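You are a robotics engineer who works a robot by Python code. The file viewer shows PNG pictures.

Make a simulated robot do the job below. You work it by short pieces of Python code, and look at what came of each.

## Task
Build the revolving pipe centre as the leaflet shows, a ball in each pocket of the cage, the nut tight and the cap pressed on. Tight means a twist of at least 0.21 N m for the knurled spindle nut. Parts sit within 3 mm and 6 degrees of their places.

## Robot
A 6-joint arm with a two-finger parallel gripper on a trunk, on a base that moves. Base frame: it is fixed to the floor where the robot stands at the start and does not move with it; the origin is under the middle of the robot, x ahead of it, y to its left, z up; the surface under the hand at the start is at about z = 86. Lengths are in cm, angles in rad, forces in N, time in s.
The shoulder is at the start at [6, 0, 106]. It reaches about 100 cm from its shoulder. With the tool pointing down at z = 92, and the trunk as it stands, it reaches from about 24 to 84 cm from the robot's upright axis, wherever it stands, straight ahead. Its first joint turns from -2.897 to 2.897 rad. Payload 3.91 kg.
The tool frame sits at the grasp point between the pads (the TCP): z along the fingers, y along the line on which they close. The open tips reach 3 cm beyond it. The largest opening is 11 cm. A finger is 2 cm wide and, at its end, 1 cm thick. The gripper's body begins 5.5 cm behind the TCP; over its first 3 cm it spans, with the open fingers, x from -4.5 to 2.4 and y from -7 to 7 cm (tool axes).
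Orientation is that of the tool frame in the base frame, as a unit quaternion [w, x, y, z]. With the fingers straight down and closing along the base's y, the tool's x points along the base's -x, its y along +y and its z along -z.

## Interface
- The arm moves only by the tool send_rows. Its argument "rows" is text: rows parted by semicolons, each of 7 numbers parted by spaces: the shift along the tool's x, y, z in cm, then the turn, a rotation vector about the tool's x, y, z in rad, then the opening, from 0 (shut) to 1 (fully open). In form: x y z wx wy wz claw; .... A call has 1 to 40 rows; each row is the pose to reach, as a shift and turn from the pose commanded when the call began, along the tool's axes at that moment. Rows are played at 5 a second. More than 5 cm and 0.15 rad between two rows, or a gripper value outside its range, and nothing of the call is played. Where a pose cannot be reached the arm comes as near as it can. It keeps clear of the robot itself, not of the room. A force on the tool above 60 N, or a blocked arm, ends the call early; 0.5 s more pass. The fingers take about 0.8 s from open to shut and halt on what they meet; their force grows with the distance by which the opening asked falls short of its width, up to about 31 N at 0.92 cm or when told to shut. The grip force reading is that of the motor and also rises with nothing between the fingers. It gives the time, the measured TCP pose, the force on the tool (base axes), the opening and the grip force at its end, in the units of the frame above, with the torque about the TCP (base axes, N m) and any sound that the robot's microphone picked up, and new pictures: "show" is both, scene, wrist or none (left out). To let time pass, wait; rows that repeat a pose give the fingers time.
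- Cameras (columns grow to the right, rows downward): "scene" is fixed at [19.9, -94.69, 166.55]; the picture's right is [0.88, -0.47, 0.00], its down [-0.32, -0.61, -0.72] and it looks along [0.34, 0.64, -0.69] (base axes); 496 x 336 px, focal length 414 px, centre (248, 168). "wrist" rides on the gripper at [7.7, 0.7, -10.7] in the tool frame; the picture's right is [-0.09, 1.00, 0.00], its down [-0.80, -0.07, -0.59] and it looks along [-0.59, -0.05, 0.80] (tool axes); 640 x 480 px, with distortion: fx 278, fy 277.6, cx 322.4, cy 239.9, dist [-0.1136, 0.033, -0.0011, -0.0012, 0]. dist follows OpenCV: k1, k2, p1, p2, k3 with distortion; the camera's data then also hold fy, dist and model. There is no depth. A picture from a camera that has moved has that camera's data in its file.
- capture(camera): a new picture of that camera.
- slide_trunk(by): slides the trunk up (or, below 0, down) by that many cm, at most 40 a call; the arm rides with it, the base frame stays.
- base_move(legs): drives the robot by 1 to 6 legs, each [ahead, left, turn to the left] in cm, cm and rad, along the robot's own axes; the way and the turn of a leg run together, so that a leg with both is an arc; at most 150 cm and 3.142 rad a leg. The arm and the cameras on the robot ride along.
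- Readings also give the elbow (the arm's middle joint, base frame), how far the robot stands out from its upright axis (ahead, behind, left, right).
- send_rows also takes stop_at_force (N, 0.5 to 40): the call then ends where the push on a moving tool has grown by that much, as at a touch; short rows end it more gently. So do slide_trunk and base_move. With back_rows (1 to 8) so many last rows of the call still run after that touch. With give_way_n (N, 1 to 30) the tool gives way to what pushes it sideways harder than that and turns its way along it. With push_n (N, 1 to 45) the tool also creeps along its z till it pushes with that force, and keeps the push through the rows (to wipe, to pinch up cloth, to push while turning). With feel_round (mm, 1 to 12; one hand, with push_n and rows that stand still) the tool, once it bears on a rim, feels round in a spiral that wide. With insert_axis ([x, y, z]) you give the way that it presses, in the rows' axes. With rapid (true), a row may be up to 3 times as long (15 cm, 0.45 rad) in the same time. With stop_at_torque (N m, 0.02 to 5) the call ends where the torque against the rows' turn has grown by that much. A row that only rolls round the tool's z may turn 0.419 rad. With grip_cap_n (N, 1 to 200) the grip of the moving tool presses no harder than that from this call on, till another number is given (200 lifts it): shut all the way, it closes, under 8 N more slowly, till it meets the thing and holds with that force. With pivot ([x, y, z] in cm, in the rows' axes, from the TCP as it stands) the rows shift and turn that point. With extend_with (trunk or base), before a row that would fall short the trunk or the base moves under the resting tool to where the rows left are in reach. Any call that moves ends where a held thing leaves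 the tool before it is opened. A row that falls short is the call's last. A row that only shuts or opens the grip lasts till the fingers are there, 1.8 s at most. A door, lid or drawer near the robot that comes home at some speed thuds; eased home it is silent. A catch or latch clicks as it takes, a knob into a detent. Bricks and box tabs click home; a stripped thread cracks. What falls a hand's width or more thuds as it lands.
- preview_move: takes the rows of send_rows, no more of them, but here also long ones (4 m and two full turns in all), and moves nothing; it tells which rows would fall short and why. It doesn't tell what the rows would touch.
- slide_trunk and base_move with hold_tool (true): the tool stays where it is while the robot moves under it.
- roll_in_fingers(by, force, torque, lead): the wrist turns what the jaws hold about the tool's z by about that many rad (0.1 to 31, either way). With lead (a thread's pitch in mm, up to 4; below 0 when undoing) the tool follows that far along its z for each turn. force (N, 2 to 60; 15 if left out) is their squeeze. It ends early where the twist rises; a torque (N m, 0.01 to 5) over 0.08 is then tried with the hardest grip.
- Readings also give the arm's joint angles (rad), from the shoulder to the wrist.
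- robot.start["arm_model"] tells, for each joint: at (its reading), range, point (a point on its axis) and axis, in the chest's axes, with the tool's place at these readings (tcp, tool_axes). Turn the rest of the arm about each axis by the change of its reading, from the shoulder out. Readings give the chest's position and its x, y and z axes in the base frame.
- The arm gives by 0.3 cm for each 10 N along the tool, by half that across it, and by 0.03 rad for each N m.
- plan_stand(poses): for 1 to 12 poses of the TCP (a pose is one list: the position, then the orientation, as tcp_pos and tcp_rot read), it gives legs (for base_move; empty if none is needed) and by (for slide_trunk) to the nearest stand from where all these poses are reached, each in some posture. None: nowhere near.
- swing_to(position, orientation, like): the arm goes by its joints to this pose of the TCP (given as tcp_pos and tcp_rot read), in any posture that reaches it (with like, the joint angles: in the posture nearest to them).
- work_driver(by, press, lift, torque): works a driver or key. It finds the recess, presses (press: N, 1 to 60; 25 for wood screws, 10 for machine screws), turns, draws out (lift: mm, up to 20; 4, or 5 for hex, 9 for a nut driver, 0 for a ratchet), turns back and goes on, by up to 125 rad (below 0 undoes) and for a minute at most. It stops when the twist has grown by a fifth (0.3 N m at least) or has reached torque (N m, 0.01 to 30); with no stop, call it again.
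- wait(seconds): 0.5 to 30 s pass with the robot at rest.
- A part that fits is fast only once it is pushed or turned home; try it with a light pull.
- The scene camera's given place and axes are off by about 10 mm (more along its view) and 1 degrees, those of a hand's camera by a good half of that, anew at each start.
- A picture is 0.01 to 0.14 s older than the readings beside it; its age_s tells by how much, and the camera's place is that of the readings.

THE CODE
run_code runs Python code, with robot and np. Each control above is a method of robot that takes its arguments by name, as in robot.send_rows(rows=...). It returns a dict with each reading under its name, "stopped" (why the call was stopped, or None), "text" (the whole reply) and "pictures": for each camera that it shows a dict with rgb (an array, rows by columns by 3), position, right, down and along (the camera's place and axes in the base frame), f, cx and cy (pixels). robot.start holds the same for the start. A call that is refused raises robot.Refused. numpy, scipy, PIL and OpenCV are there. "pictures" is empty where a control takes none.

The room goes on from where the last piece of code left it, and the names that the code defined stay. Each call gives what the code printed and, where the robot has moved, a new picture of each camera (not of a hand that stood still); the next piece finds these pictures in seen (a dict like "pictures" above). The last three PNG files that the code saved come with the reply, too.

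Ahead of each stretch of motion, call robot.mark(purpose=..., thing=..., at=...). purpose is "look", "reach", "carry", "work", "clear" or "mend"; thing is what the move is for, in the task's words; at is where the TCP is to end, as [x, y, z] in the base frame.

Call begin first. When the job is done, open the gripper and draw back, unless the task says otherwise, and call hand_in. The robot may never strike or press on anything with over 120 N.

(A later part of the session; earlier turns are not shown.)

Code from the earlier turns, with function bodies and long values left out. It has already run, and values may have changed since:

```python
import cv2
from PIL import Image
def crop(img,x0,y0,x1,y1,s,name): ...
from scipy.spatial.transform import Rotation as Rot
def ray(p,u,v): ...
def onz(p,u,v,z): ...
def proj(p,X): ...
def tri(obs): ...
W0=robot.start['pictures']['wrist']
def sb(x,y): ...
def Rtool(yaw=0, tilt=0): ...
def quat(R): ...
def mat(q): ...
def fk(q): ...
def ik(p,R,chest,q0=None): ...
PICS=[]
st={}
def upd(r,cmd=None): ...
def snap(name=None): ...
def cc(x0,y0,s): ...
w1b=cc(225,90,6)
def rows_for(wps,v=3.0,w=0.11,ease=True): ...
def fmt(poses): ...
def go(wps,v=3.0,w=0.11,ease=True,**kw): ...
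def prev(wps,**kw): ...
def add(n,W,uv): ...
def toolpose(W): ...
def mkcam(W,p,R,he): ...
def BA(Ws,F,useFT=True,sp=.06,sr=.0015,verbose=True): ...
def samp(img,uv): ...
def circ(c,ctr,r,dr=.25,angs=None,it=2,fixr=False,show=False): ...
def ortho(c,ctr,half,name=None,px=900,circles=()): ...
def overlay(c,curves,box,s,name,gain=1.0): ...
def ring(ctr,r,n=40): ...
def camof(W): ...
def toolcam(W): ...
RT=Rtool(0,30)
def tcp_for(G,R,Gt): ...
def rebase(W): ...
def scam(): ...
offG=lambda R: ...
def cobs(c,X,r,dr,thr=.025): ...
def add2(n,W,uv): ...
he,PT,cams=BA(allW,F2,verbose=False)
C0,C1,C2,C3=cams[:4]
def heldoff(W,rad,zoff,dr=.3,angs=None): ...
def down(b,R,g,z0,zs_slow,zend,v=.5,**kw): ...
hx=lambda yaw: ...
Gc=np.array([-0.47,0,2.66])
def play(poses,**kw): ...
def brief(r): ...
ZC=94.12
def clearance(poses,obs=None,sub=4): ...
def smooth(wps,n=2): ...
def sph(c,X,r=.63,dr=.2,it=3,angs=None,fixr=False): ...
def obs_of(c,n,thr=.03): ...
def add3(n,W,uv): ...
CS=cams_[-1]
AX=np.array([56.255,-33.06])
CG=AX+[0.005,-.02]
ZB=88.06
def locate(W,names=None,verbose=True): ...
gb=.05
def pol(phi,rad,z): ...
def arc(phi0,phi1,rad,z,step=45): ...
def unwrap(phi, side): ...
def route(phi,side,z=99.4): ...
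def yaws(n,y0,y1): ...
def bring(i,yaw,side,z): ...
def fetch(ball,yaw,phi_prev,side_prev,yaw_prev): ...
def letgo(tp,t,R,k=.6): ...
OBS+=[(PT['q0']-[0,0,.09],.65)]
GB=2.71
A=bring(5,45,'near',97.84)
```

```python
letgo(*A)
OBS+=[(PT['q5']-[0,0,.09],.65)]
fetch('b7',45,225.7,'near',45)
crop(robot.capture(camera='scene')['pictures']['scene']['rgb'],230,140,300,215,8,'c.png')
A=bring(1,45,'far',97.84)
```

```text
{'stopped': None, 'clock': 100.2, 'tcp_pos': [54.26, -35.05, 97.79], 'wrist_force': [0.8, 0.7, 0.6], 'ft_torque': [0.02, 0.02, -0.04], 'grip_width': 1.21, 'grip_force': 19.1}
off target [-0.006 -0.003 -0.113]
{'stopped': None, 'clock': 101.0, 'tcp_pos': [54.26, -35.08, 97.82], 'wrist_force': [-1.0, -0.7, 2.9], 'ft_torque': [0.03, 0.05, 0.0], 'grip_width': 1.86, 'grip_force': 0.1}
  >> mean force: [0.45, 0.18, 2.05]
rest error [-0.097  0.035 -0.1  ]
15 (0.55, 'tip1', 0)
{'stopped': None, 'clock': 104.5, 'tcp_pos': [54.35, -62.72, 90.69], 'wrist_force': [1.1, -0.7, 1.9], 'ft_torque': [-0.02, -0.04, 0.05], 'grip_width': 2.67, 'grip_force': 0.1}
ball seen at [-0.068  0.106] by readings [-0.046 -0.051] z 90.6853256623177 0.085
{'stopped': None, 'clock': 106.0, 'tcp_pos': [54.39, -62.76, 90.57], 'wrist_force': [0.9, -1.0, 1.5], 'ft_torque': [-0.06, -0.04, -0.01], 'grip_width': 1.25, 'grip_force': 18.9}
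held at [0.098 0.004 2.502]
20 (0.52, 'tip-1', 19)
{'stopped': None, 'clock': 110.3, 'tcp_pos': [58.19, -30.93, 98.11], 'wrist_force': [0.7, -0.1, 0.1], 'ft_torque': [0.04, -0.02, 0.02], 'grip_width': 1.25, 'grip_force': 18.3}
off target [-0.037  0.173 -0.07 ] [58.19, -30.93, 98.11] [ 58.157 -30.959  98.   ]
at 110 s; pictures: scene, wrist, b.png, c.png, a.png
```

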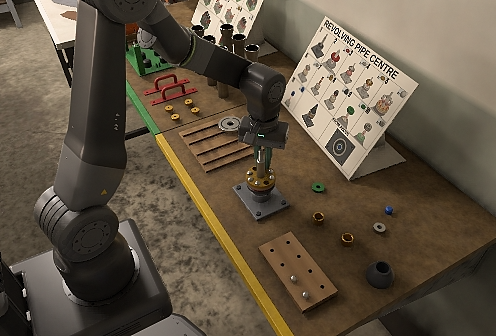

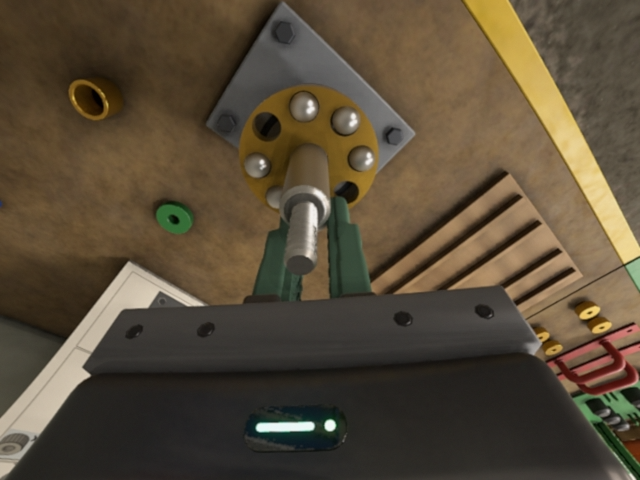

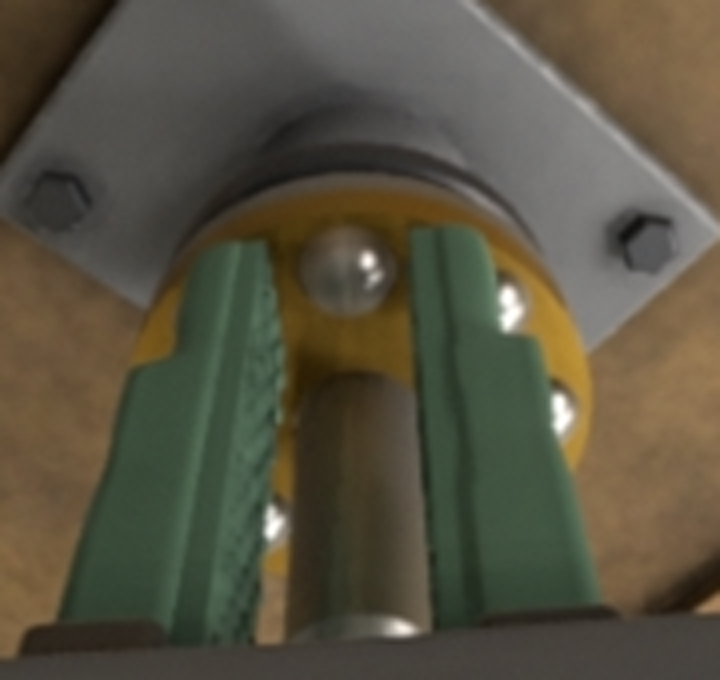

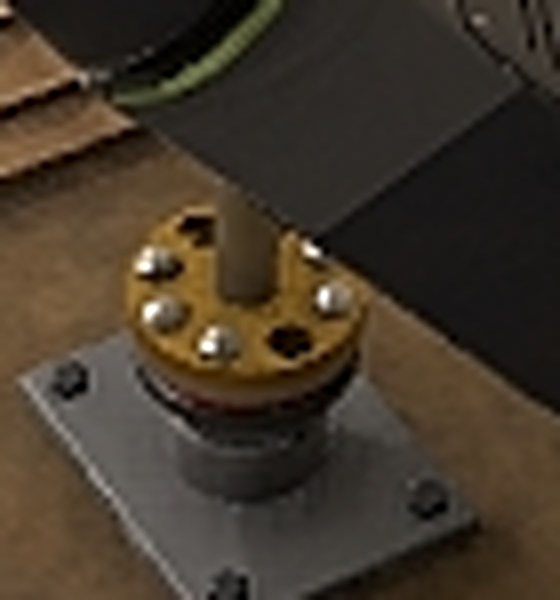

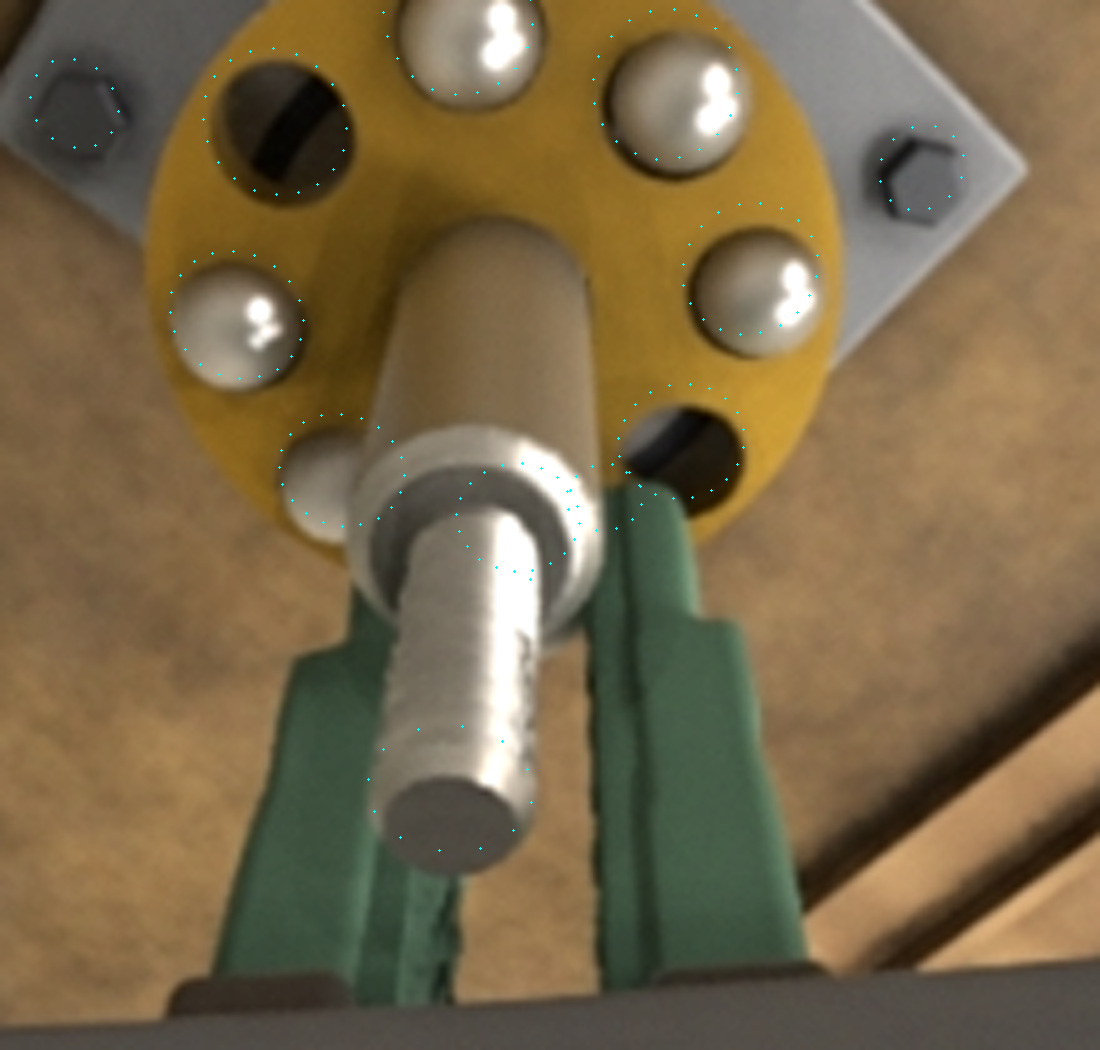

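```python
def setphase(ph):
    for i in range(8):
        a=np.radians(45*i+ph);PT['q%d'%i]=np.r_[CG+2.79*np.array([np.cos(a),np.sin(a)]),ZC]
setphase(-.6)
tp,t,R=A;tp=tp+R@np.array([.15,-.06,0]);tn=np.r_[PT['q1'][:2],97.97]
letgo(tp,tn,R,k=.7)
OBS+=[(PT['q1']-[0,0,.09],.65)]
GB=2.78
fetch('b2',90,45.7,'far',45)
crop(robot.capture(camera='scene')['pictures']['scene']['rgb'],230,140,300,215,8,'c.png')
A=bring(6,90,'far',97.98)
```

```text
{'stopped': None, 'clock': 110.9, 'tcp_pos': [58.35, -31.06, 97.93], 'wrist_force': [-0.6, -0.5, 0.4], 'ft_torque': [-0.01, 0.0, 0.01], 'grip_width': 1.25, 'grip_force': 18.1}
off target [ 0.035  0.055 -0.017]
{'stopped': None, 'clock': 111.6, 'tcp_pos': [58.38, -31.05, 98.01], 'wrist_force': [-0.1, 0.3, 0.6], 'ft_torque': [0.0, 0.01, 0.0], 'grip_width': 1.86, 'grip_force': 0.0}
  >> mean force: [-0.03, 0.07, 0.07]
rest error [-0.034  0.07  -0.054]
18 (0.62, 'tip-1', 0)
{'stopped': None, 'clock': 116.1, 'tcp_pos': [49.96, -58.34, 90.65], 'wrist_force': [0.2, 0.7, 0.1], 'ft_torque': [-0.06, 0.02, 0.01], 'grip_width': 2.65, 'grip_force': 0.1}
ball seen at [0.012 0.035] by readings [-0.087 -0.122] z 90.66225740197169 0.066
{'stopped': None, 'clock': 117.4, 'tcp_pos': [49.84, -58.34, 90.77], 'wrist_force': [-1.3, 2.0, 1.9], 'ft_torque': [0.08, 0.07, 0.01], 'grip_width': 1.24, 'grip_force': 18.5}
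held at [0.05  0.158 2.697]
14 (0.64, 'tip1', 13)
{'stopped': None, 'clock': 121.1, 'tcp_pos': [56.19, -35.9, 98.19], 'wrist_force': [-0.3, -0.2, -0.5], 'ft_torque': [-0.03, -0.01, -0.02], 'grip_width': 1.24, 'grip_force': 19.0}
off target [ 0.009 -0.005 -0.18 ] [56.19, -35.9, 98.19] [ 56.315 -35.892  97.98 ]
at 121 s; pictures: scene, wrist, b.png, c.png, a.png
```

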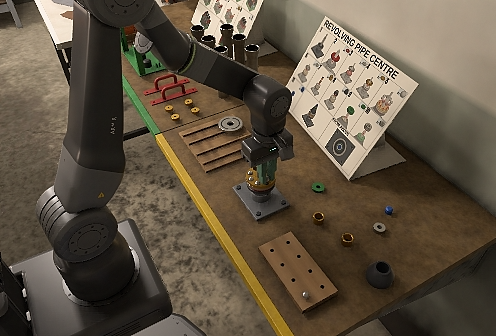

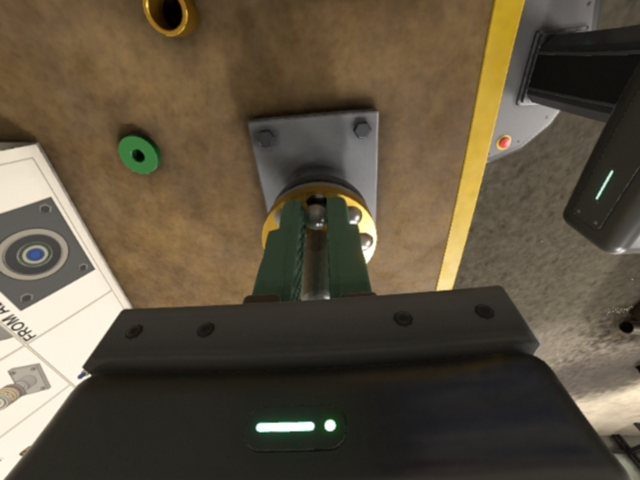

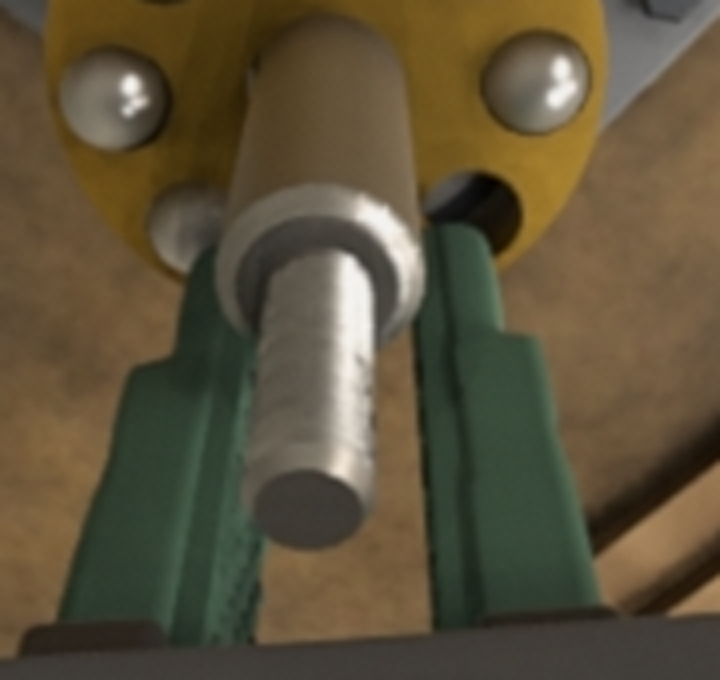

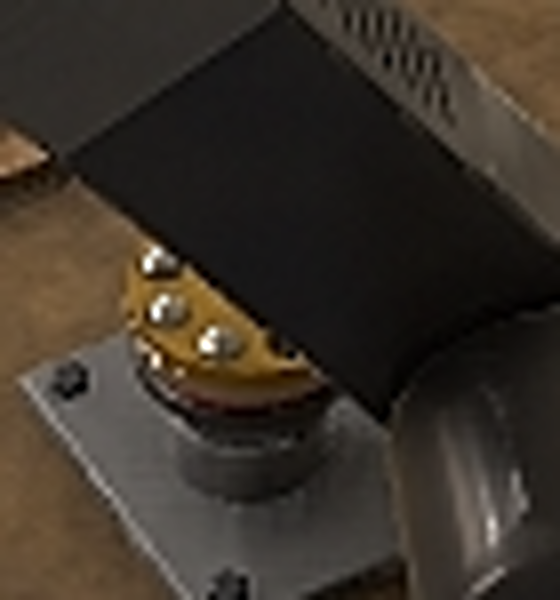

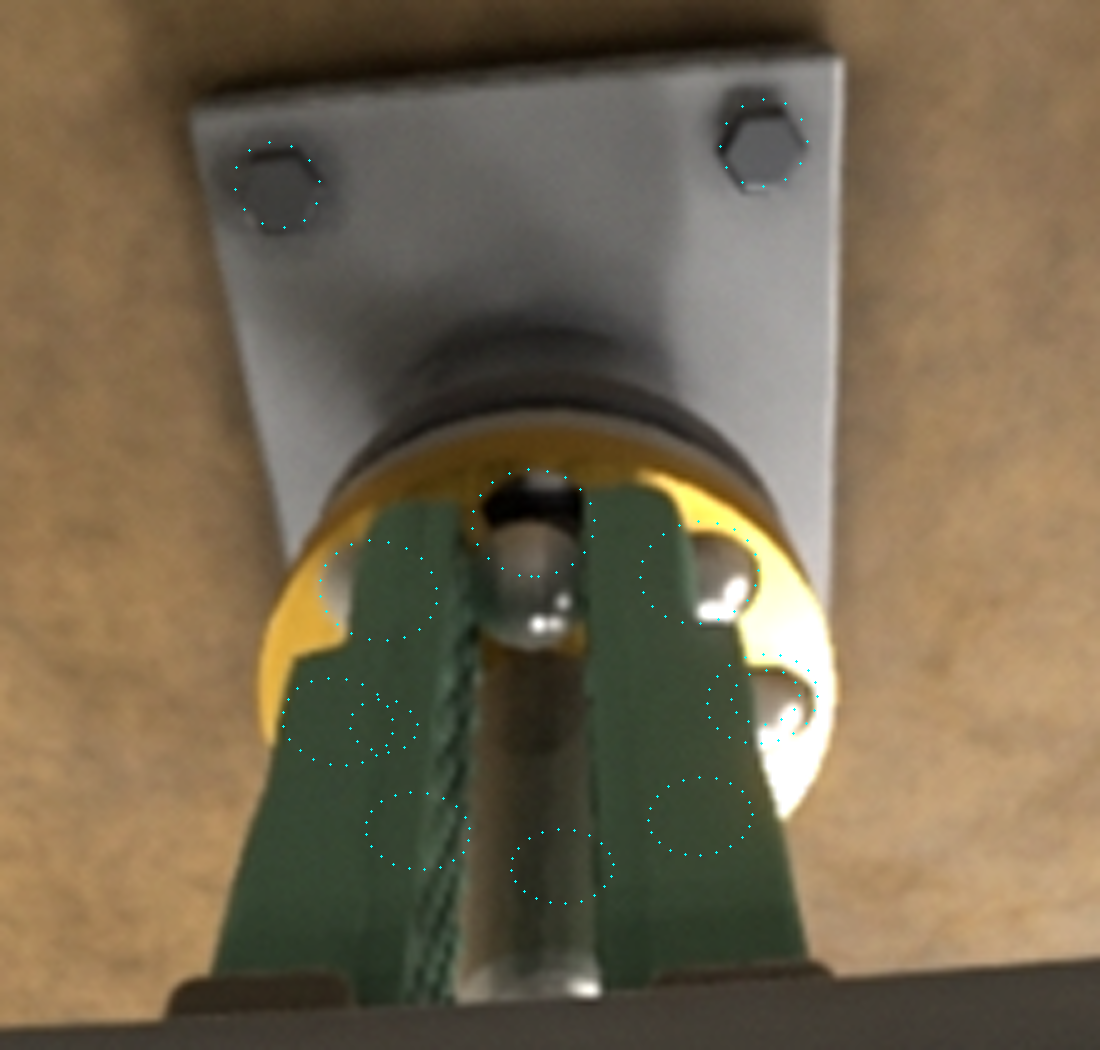

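```python
letgo(*A,k=.5)
OBS+=[(PT['q6']-[0,0,.09],.65)]
fetch('b3',90,270.7,'far',90)
A=bring(2,90,'near',97.98)
```

```text
{'stopped': None, 'clock': 121.6, 'tcp_pos': [56.28, -35.88, 98.0], 'wrist_force': [-0.2, -0.2, 0.2], 'ft_torque': [-0.02, 0.01, 0.01], 'grip_width': 1.24, 'grip_force': 19.2}
off target [-0.036  0.001  0.01 ]
{'stopped': None, 'clock': 122.6, 'tcp_pos': [56.32, -35.9, 97.99], 'wrist_force': [0.5, 0.2, 0.3], 'ft_torque': [0.01, -0.01, 0.02], 'grip_width': 1.86, 'grip_force': 0.0}
  >> mean force: [0.17, 0.15, -0.17]
rest error [ 0.012 -0.021 -0.095]
15 (0.67, 'tip1', 0)
{'stopped': None, 'clock': 126.6, 'tcp_pos': [49.99, -62.65, 90.7], 'wrist_force': [1.0, 0.3, -0.6], 'ft_torque': [0.0, 0.03, -0.02], 'grip_width': 2.55, 'grip_force': 0.0}
ball seen at [-0.07  0.06] by readings [-0.089 -0.107] z 90.6698986615603 0.068
{'stopped': None, 'clock': 128.1, 'tcp_pos': [49.86, -62.65, 90.73], 'wrist_force': [-0.8, -0.7, 2.4], 'ft_torque': [-0.04, 0.02, -0.03], 'grip_width': 1.25, 'grip_force': 18.5}
held at [-0.016  0.167  2.649]
21 (0.65, 'tip-1', 20)
{'stopped': None, 'clock': 133.2, 'tcp_pos': [56.3, -30.11, 98.15], 'wrist_force': [-0.7, -0.8, -1.2], 'ft_torque': [-0.02, 0.03, -0.05], 'grip_width': 1.25, 'grip_force': 18.3}
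off target [ 0.034  0.136 -0.094] [56.3, -30.11, 98.15] [ 56.345 -30.242  98.19 ]
at 133 s; pictures: scene, wrist, b.png, c.png, a.png
```

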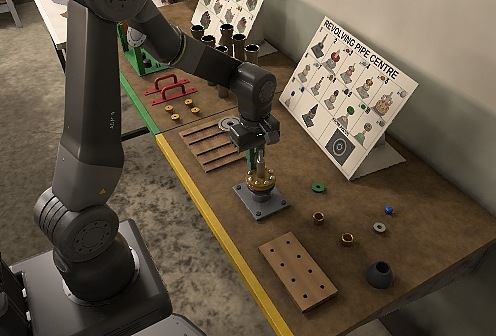

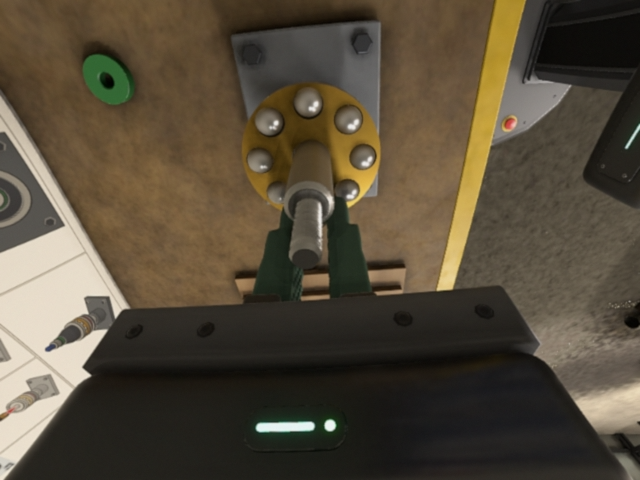

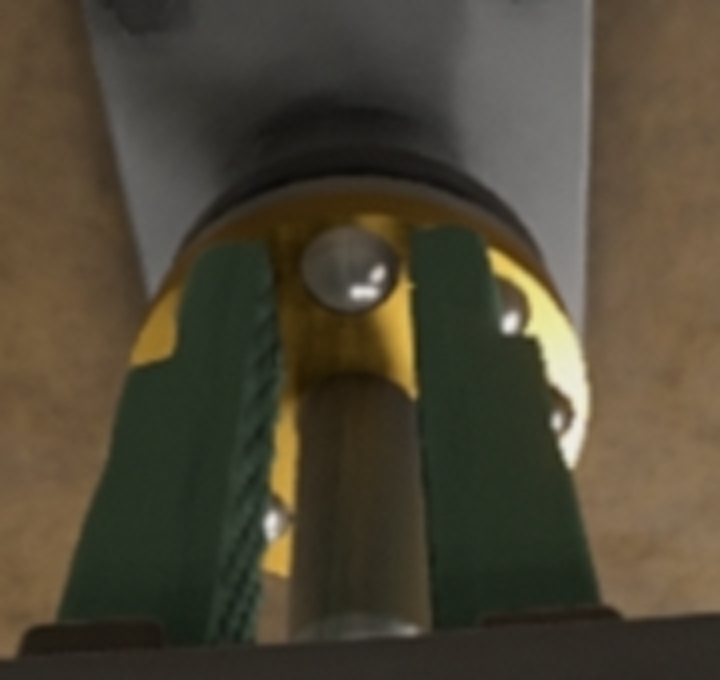

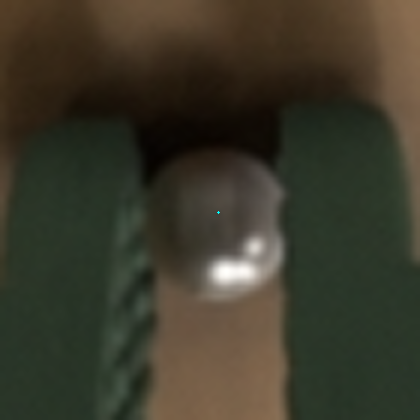

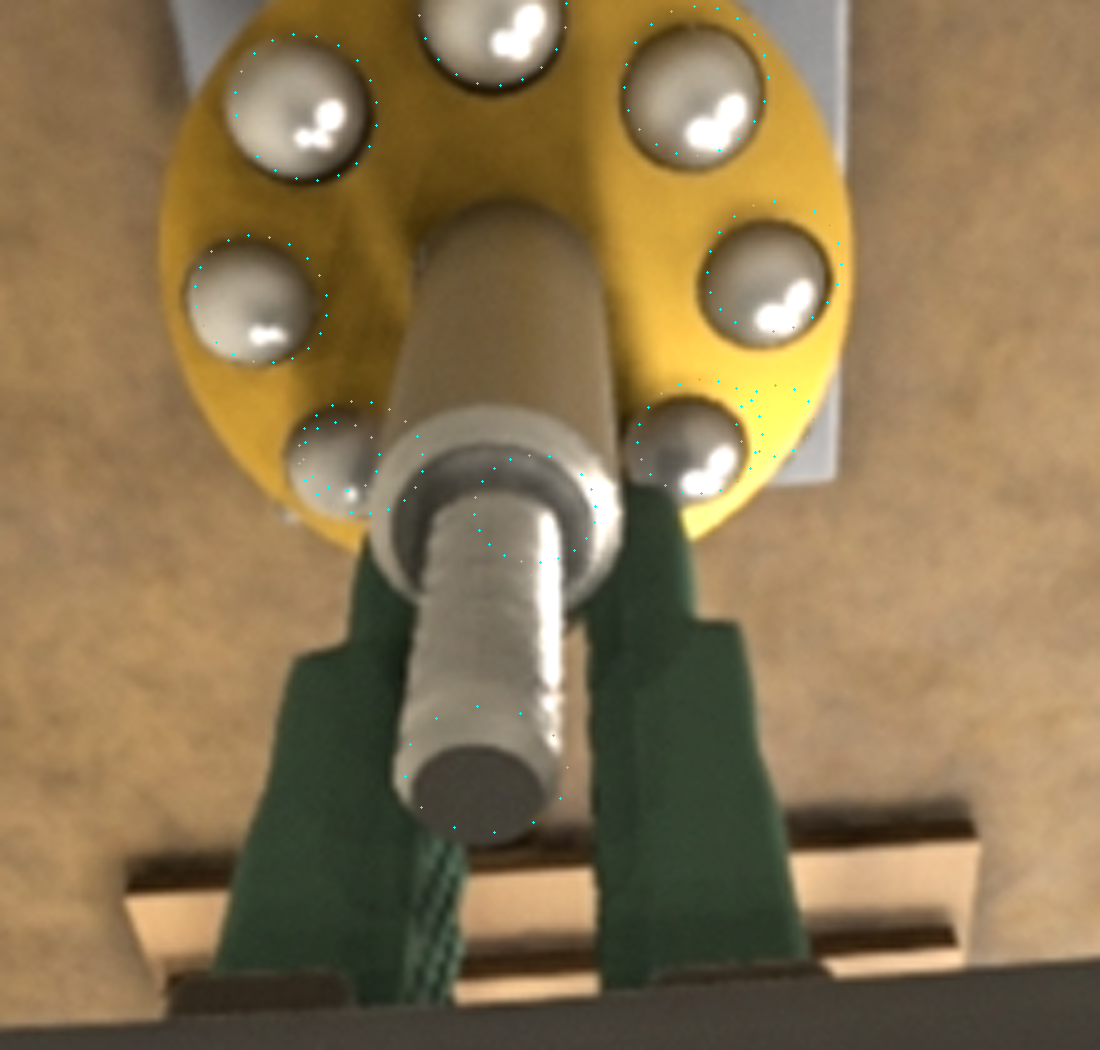

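```python
setphase(-1.7)
tp,t,R=A;tp=tp+R@np.array([.11,.05,0]);tn=np.r_[PT['q2'][:2],97.98]+[0,-.07,0]
letgo(tp,tn,R,k=.6)
OBS+=[(PT['q2']-[0,0,.09],.65)]
p0=st['cp'].copy();g0=st['g']
pr=PT['race2']-[0,0,.3]-RT@Gc
wp=[(p0+[0,0,.8],R,g0),(pol(90,3.8,99.8),R,g0),(pol(85,9,100.2),Rtool(78,3),.25),([60.5,-14,99.5],Rtool(40,16),.55),(pr+[-.5,-2,6],Rtool(6,28),.76),(pr+[0,0,2.6],RT,.78)]
rows=rows_for(smooth(wp),2.6,.13);cl=clearance(rows);print(len(rows),cl);assert cl[0]>.3
print(robot.preview_move(rows=fmt(rows))['text'])
robot.mark(purpose='reach',thing='upper race',at=pr.tolist())
r=play(rows)
W=snap('race2hover');pt,Rt,c=locate(W,['race2']);print(pt,st['cp'],Rot.from_matrix(Rt@st['cR'].T).as_rotvec())
print(circ(c,PT['race2'],3.75,.3))
crop(robot.capture(camera='scene')['pictures']['scene']['rgb'],230,140,300,215,10,'c.png')
```

```text
{'stopped': None, 'clock': 133.8, 'tcp_pos': [56.32, -30.31, 98.07], 'wrist_force': [0.5, 0.1, 0.2], 'ft_torque': [-0.04, 0.02, -0.01], 'grip_width': 1.25, 'grip_force': 19.2}
off target [-0.01   0.11   0.066]
{'stopped': None, 'clock': 134.5, 'tcp_pos': [56.36, -30.31, 98.04], 'wrist_force': [-0.5, 1.1, -0.5], 'ft_torque': [-0.02, 0.0, 0.03], 'grip_width': 1.83, 'grip_force': 0.1}
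  >> mean force: [0.13, -0.14, 0.01]
rest error [ 0.019  0.129 -0.016]
16 (0.64, 'tip-1', 0)
every row is in reach
{'stopped': None, 'clock': 138.6, 'tcp_pos': [63.54, -3.34, 93.08], 'wrist_force': [0.5, 0.6, 0.4], 'ft_torque': [-0.02, -0.01, 0.02], 'grip_width': 8.53, 'grip_force': 0.1}
locate ['race2'] [ 0.022 -0.02   0.002] rms 0.06
[63.51  -3.326 93.017] [63.468 -3.506 93.04 ] [0.002 0.004 0.004]
(array([62.544, -3.502, 88.201]), 3.731, 0.013, 72)
at 139 s; pictures: scene, wrist, b.png, c.png
```

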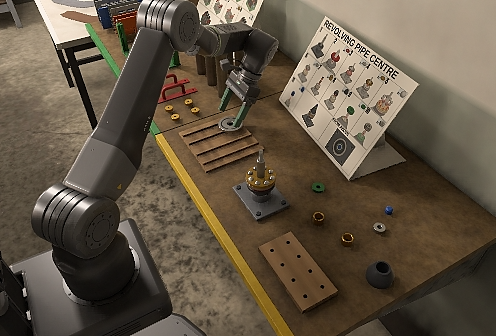

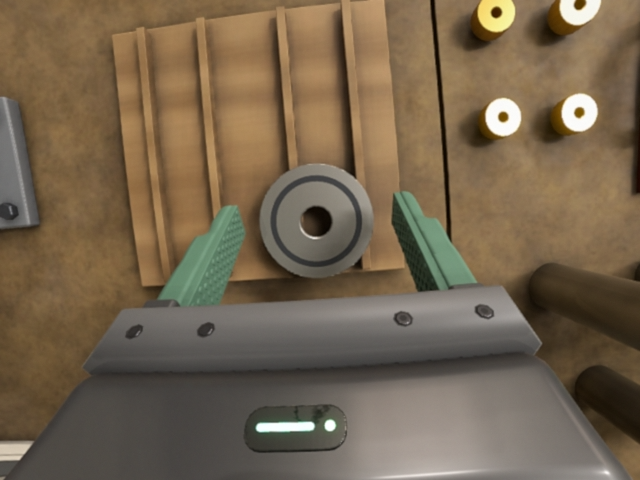

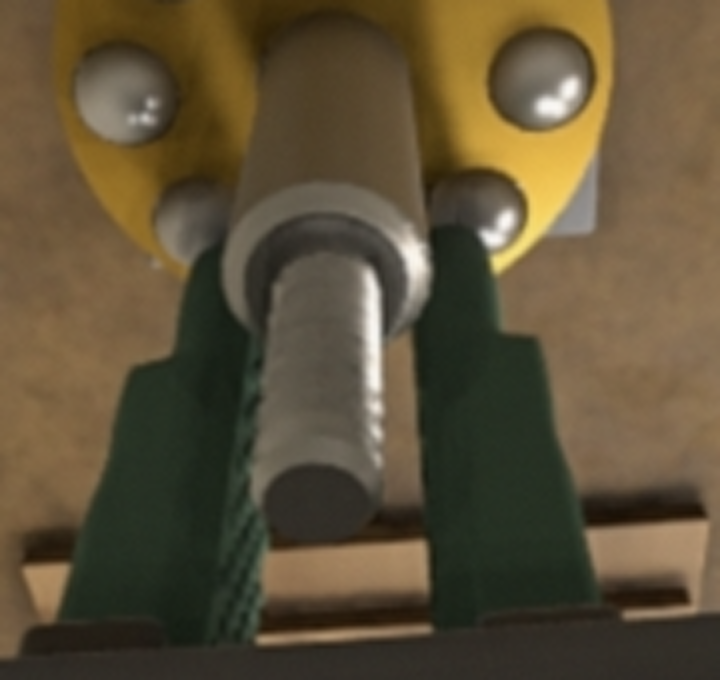

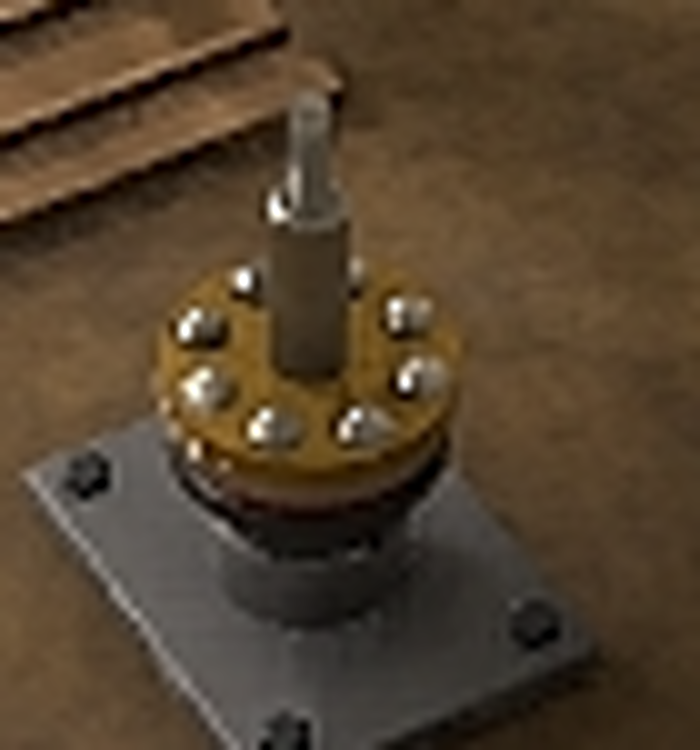

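```python
byname={p['name']:p for p in PICS}
LC=[tri([(CS,270+332/6-.4,10+35/6-.4),(C1,640-(2+.5)/7-.5,480-50-(55+.5)/7-.5)]),tri([(CS,270+52/6-.4,10+540/6-.4),(C1,640-(447+.5)/7-.5,480-50-(1152+.5)/7-.5)]),tri([(CS,270+474/6-.4,10+1022/6-.4),(C1,*w1b(1030,1066))])]
print(LC)
TL,BL,BR=[x[0] for x in LC]
def leaf(W,px=1300):
    c=camof(W);h=int(px*np.linalg.norm(TL-BL)/np.linalg.norm(BR-BL));u,v=np.meshgrid(np.linspace(0,1,px),np.linspace(0,1,h))
    P=TL+u[...,None]*(BR-BL)+v[...,None]*(BL-TL);P=P.reshape(-1,3);uv=proj(c,P).reshape(h,px,2).astype(np.float32)
    d=P-c['position'];ok=((d@c['along'])/np.linalg.norm(d,axis=1)>.5).reshape(h,px)
    im=cv2.remap(W['rgb'],uv[...,0],uv[...,1],cv2.INTER_CUBIC)*ok[...,None].astype(np.uint8);return im
ims=[(p['name'],leaf(p)) for p in PICS]
best=np.zeros_like(ims[0][1]);score=np.zeros(best.shape[:2])
for (n,im),p in zip(ims,PICS):
    b=cv2.blur(cv2.erode(cv2.dilate(im.min(2),np.ones((45,45))),np.ones((61,61))).astype(float),(5,5))
    s=(b>165)*(100/np.linalg.norm(p['position']-(TL+BR)/2));m=s>score;best[m]=im[m];score[m]=s[m]
Image.fromarray(best).save('a.png')
```

```text
[(array([ 98.666,   1.047, 112.359]), [array([0., 0.]), array([0.2, 0.1])]), (array([83.042,  1.356, 86.969]), [array([-0.1, -0.2]), array([-0.4, -0.1])]), (array([ 80.136, -39.635,  86.187]), [array([ 0.1, -0.1]), array([-0.1, -0.2])])]
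code47:8: RuntimeWarning: overflow encountered in cast
  P=TL+u[...,None]*(BR-BL)+v[...,None]*(BL-TL);P=P.reshape(-1,3);uv=proj(c,P).reshape(h,px,2).astype(np.float32)
at 139 s; pictures: a.png
```

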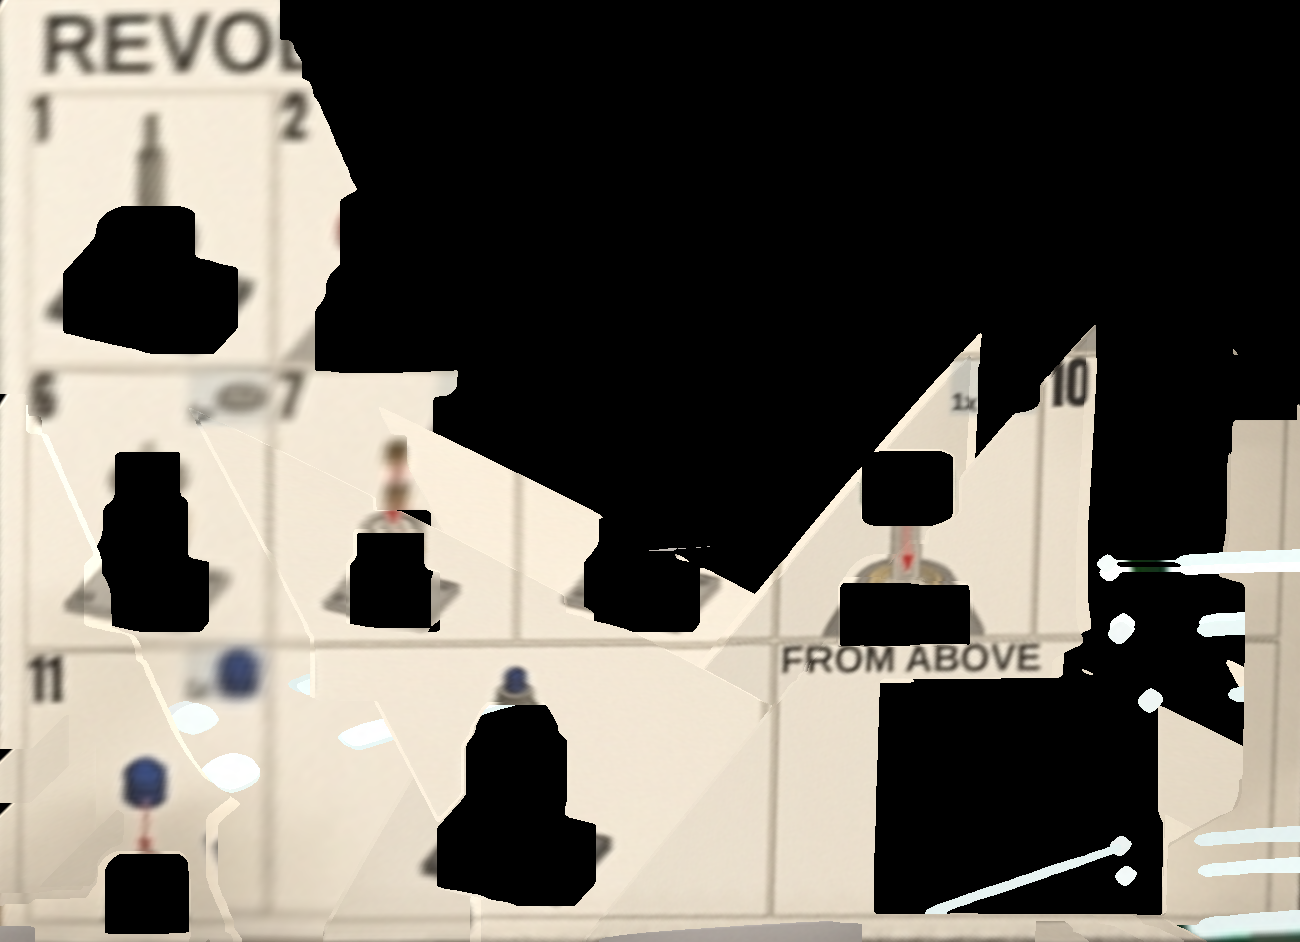

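```python
d=dict(ims)
Image.fromarray(d['q2hover'][350:,:800]).save('a.png')
Image.fromarray(np.hstack([d['q3hover'][330:,740:],d['q7hover'][330:,740:]])).save('b.png')
print([ (n,round(float((im[420:640,30:500].min(2)>120).mean()),2)) for n,im in ims if (im[420:640,30:500].min(2)>120).mean()>.2])
```

```text
[('afterbase', 0.89), ('q2hover', 0.39), (None, 0.37), (None, 0.37)]
at 139 s; pictures: a.png, b.png
```

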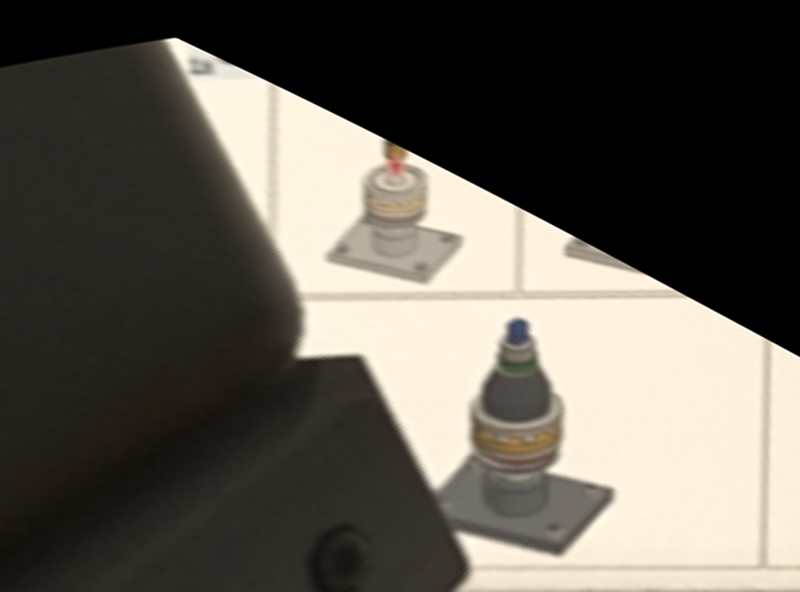

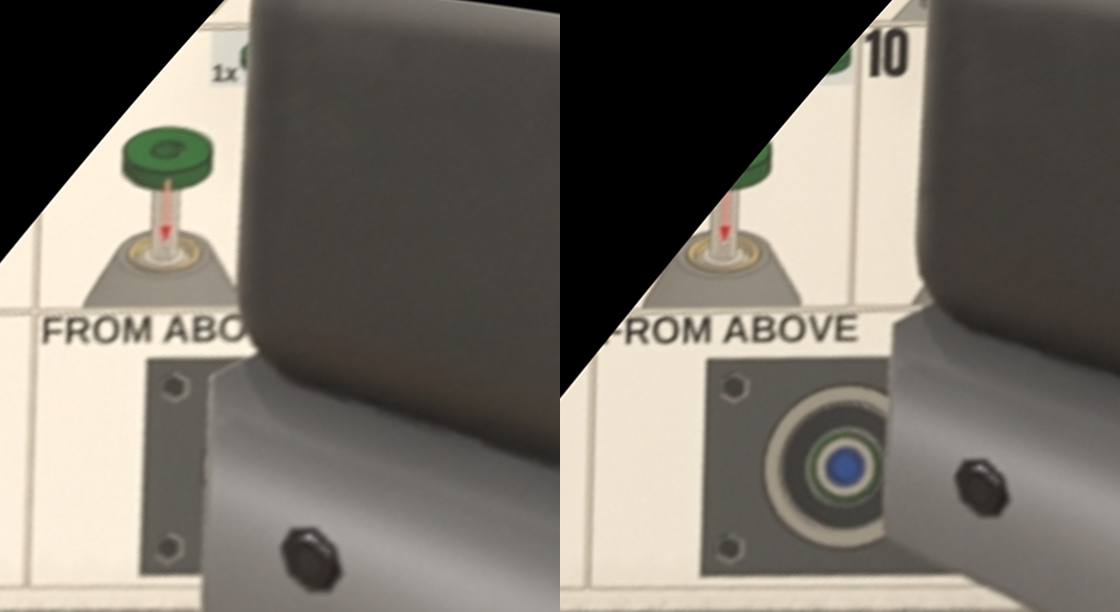

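```python
st['cp']=st['cp']+(pt-st['cp'])*.6
g=.52
r=play([(pr+[0,0,1.9],RT,.77),(pr+[0,0,.9],RT,.76),(pr+[0,0,.25],RT,.75),(pr,RT,.74),(pr,RT,g)])
W=snap('race2held');tp=toolpose(W)[0]
off,o=heldoff(W,3.745,np.array([-.9,0,-2.2]));print(tp,off,o)
assert 7.2<r['grip_width']<7.6
p=st['cp'].copy();tgt=np.r_[AX,102.6]-off
robot.mark(purpose='carry',thing='upper race',at=(np.r_[AX,95.3]-off).tolist())
wp=[(p+[0,0,4],RT,g),(p+[-2,-8,12.5],RT,g),([58.5,-24,107.8],RT,g),(tgt+[0,.3,2.9],RT,g),(tgt+[0,0,1.0],RT,g)]
r=play(rows_for(smooth(wp),2.8,.12)+[(tgt+[0,0,.3],RT,g),(tgt,RT,g)])
W=snap('race2hover2');c=camof(W);pt=toolpose(W)[0];print(pt,st['cp'])
off2,o=heldoff(W,3.745,off);h=pt+off2;print(off2,'held',h)
print('shoulder',circ(c,np.r_[AX,99.3],.97,.15),'stud',circ(c,np.r_[AX,102.45],.46,.15))
ortho(c,np.r_[AX,102.45],1.5,'a.png',circles=[(*AX,.48),(h[0],h[1],1.03)]);
```

```text
{'stopped': None, 'clock': 140.0, 'tcp_pos': [63.42, -3.51, 90.67], 'wrist_force': [-0.4, 0.2, 0.6], 'ft_torque': [0.13, 0.07, 0.01], 'grip_width': 7.44, 'grip_force': 31.1}
[63.43  -3.513 90.7  ] [-0.824 -0.019 -2.527] (array([62.59 , -3.512, 88.5  ]), 3.667, 0.013, 72)
{'stopped': None, 'clock': 143.9, 'tcp_pos': [57.0, -33.06, 105.1], 'wrist_force': [-0.6, 0.2, -1.9], 'ft_torque': [0.0, -0.02, 0.02], 'grip_width': 7.44, 'grip_force': 30.8}
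[ 56.982 -33.085 105.086] [ 57.079 -33.041 105.127]
[-0.841  0.004 -2.519] held [ 56.141 -33.082 102.566]
shoulder (array([ 56.261, -33.012,  99.3  ]), 0.975, 0.014, 71) stud (array([ 56.254, -33.   , 102.45 ]), 0.409, 0.001, 70)
at 144 s; pictures: scene, wrist, a.png
```

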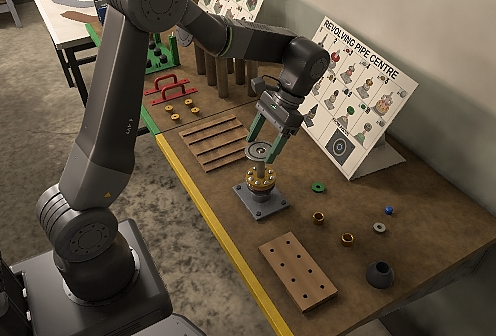

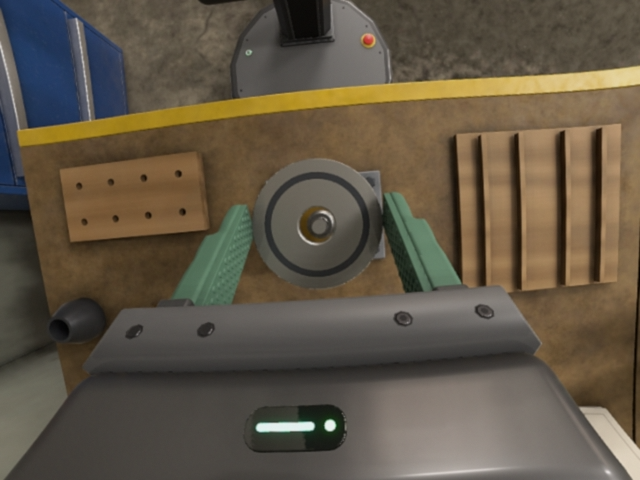

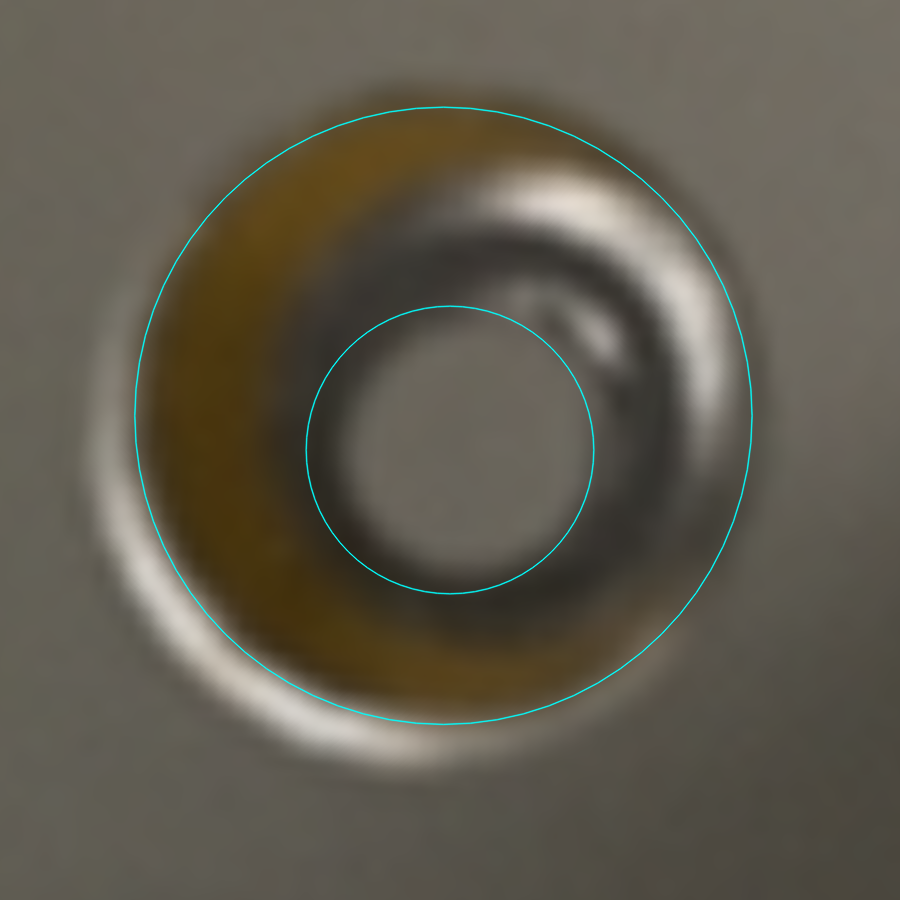

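```python
b=st['cp']+[0.06,0.06,0];zend=95.33-off2[2]+(st['cp'][2]-pt[2]);print(zend)
r=down(b,RT,g,b[2],None,zend,stop_at_force=7)
W=snap('race2down');pt=toolpose(W)[0];o3=heldoff(W,3.745,off2);print(pt,o3,pt+o3[0])
crop(robot.capture(camera='scene')['pictures']['scene']['rgb'],230,140,300,215,10,'c.png')
```

```text
97.89102046329353
{'stopped': "stopped in row 20: the force on the tool changed by as much as was asked; the commanded pose now lies on the row's line, as far along as the tool got", 'clock': 148.4, 'tcp_pos': [57.06, -33.13, 97.92], 'wrist_force': [-0.4, 1.0, -0.7], 'ft_torque': [-0.03, -0.03, -0.01], 'grip_width': 7.44, 'grip_force': 30.8}
[ 57.035 -33.095  97.886] (array([-0.833, -0.002, -2.49 ]), (array([ 56.203, -33.098,  95.367]), 3.752, 0.029, 68)) [ 56.202 -33.097  95.397]
at 148 s; pictures: scene, wrist, c.png
```

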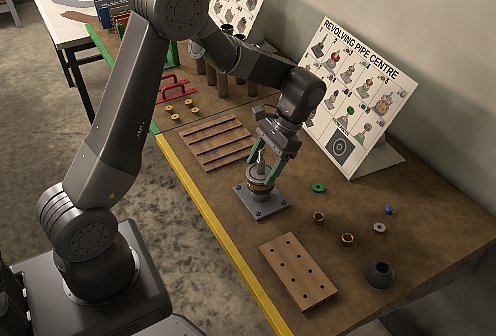

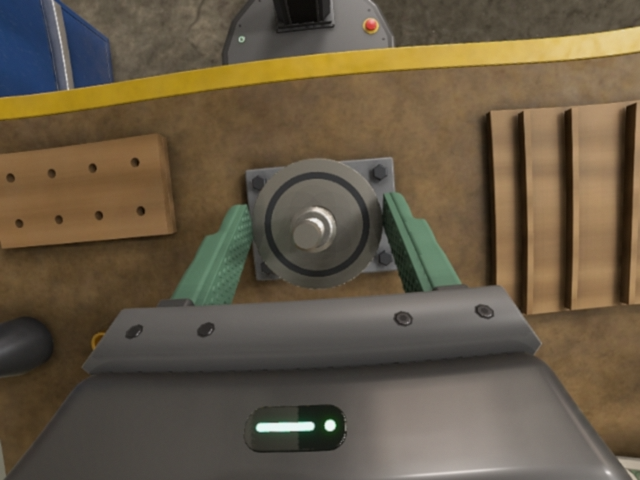

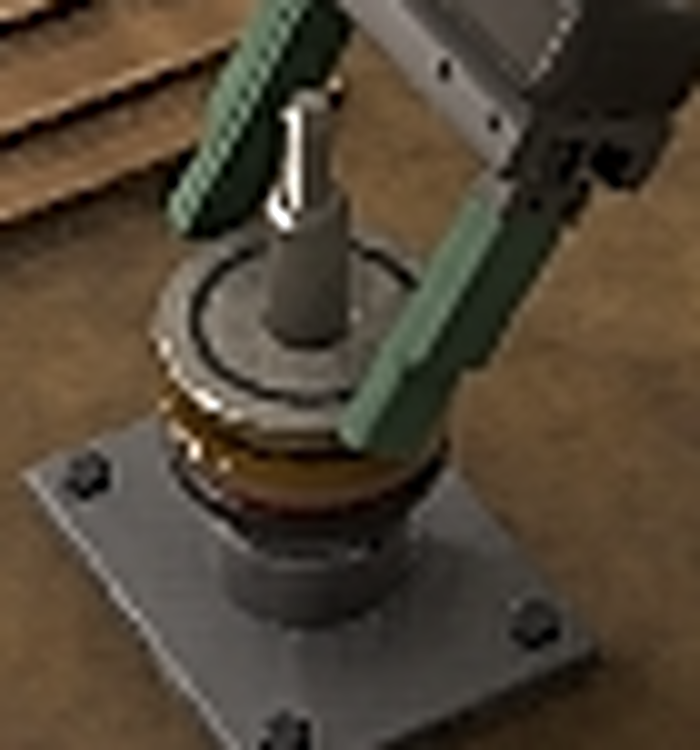

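```python
byname={p['name']:p for p in PICS}
def sheet(n,X,half,name,k=6,curves=None):
    c_=[]
    for p in PICS+[W0]:
        c=camof(p);u=proj(c,X)[0];d=X-c['position']
        if d@c['along']/np.linalg.norm(d)<.6 or not(25<u[0]<615 and 25<u[1]<280): continue
        if 150<u[0]<480 and u[1]>190 and not(p.get('name') in('afterbase',)): continue
        c_.append((np.linalg.norm(d),p,c,u))
    c_.sort(key=lambda x:x[0]);sel=[]
    for x in c_:
        if all(np.linalg.norm(x[2]['position']-y[2]['position'])>5 for y in sel): sel.append(x)
    out=[]
    for D,p,c,u in sel[:k]:
        h=int(half/D*290)+2;x0,y0=int(u[0])-h,int(u[1])-h
        cpad=dict(c,rgb=cv2.copyMakeBorder(c['rgb'],60,60,60,60,cv2.BORDER_CONSTANT),cx=c['cx']+60,cy=c['cy']+60)
        im=overlay(cpad,curves or [],(x0+60,y0+60,x0+60+2*h,y0+60+2*h),400/(2*h),None,1.4);im=cv2.resize(im,(400,400));cv2.putText(im,str(p.get('name')),(5,15),0,.5,(255,255,255));out.append(im)
    while len(out)%3: out.append(np.zeros((400,400,3),np.uint8))
    Image.fromarray(np.vstack([np.hstack(out[i:i+3]) for i in range(0,len(out),3)])).save(name)
ZT=85.65
def cyl(n,r,ri,zt=None):
    X=PT[n].copy()
    if zt: X[2]=zt
    return [ring(X,r,24),ring(X,ri,16),ring(np.r_[X[:2],ZT],r,24)]
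sheet('bush1',PT['bush1']-[0,0,1],2.8,'a.png',curves=cyl('bush1',1.33,1.0))
sheet('cone',PT['cone']-[0,0,2],4.2,'b.png',curves=[ring(PT['cone'],1.35,24),ring(PT['cone'],1.7,24),ring(np.r_[PT['cone'][:2],ZT],2.9,30)])
sheet('green',PT['green']-[0,0,.5],2.8,'c.png',curves=cyl('green',1.7,.55))
```

```text
at 148 s; pictures: a.png, b.png, c.png
```

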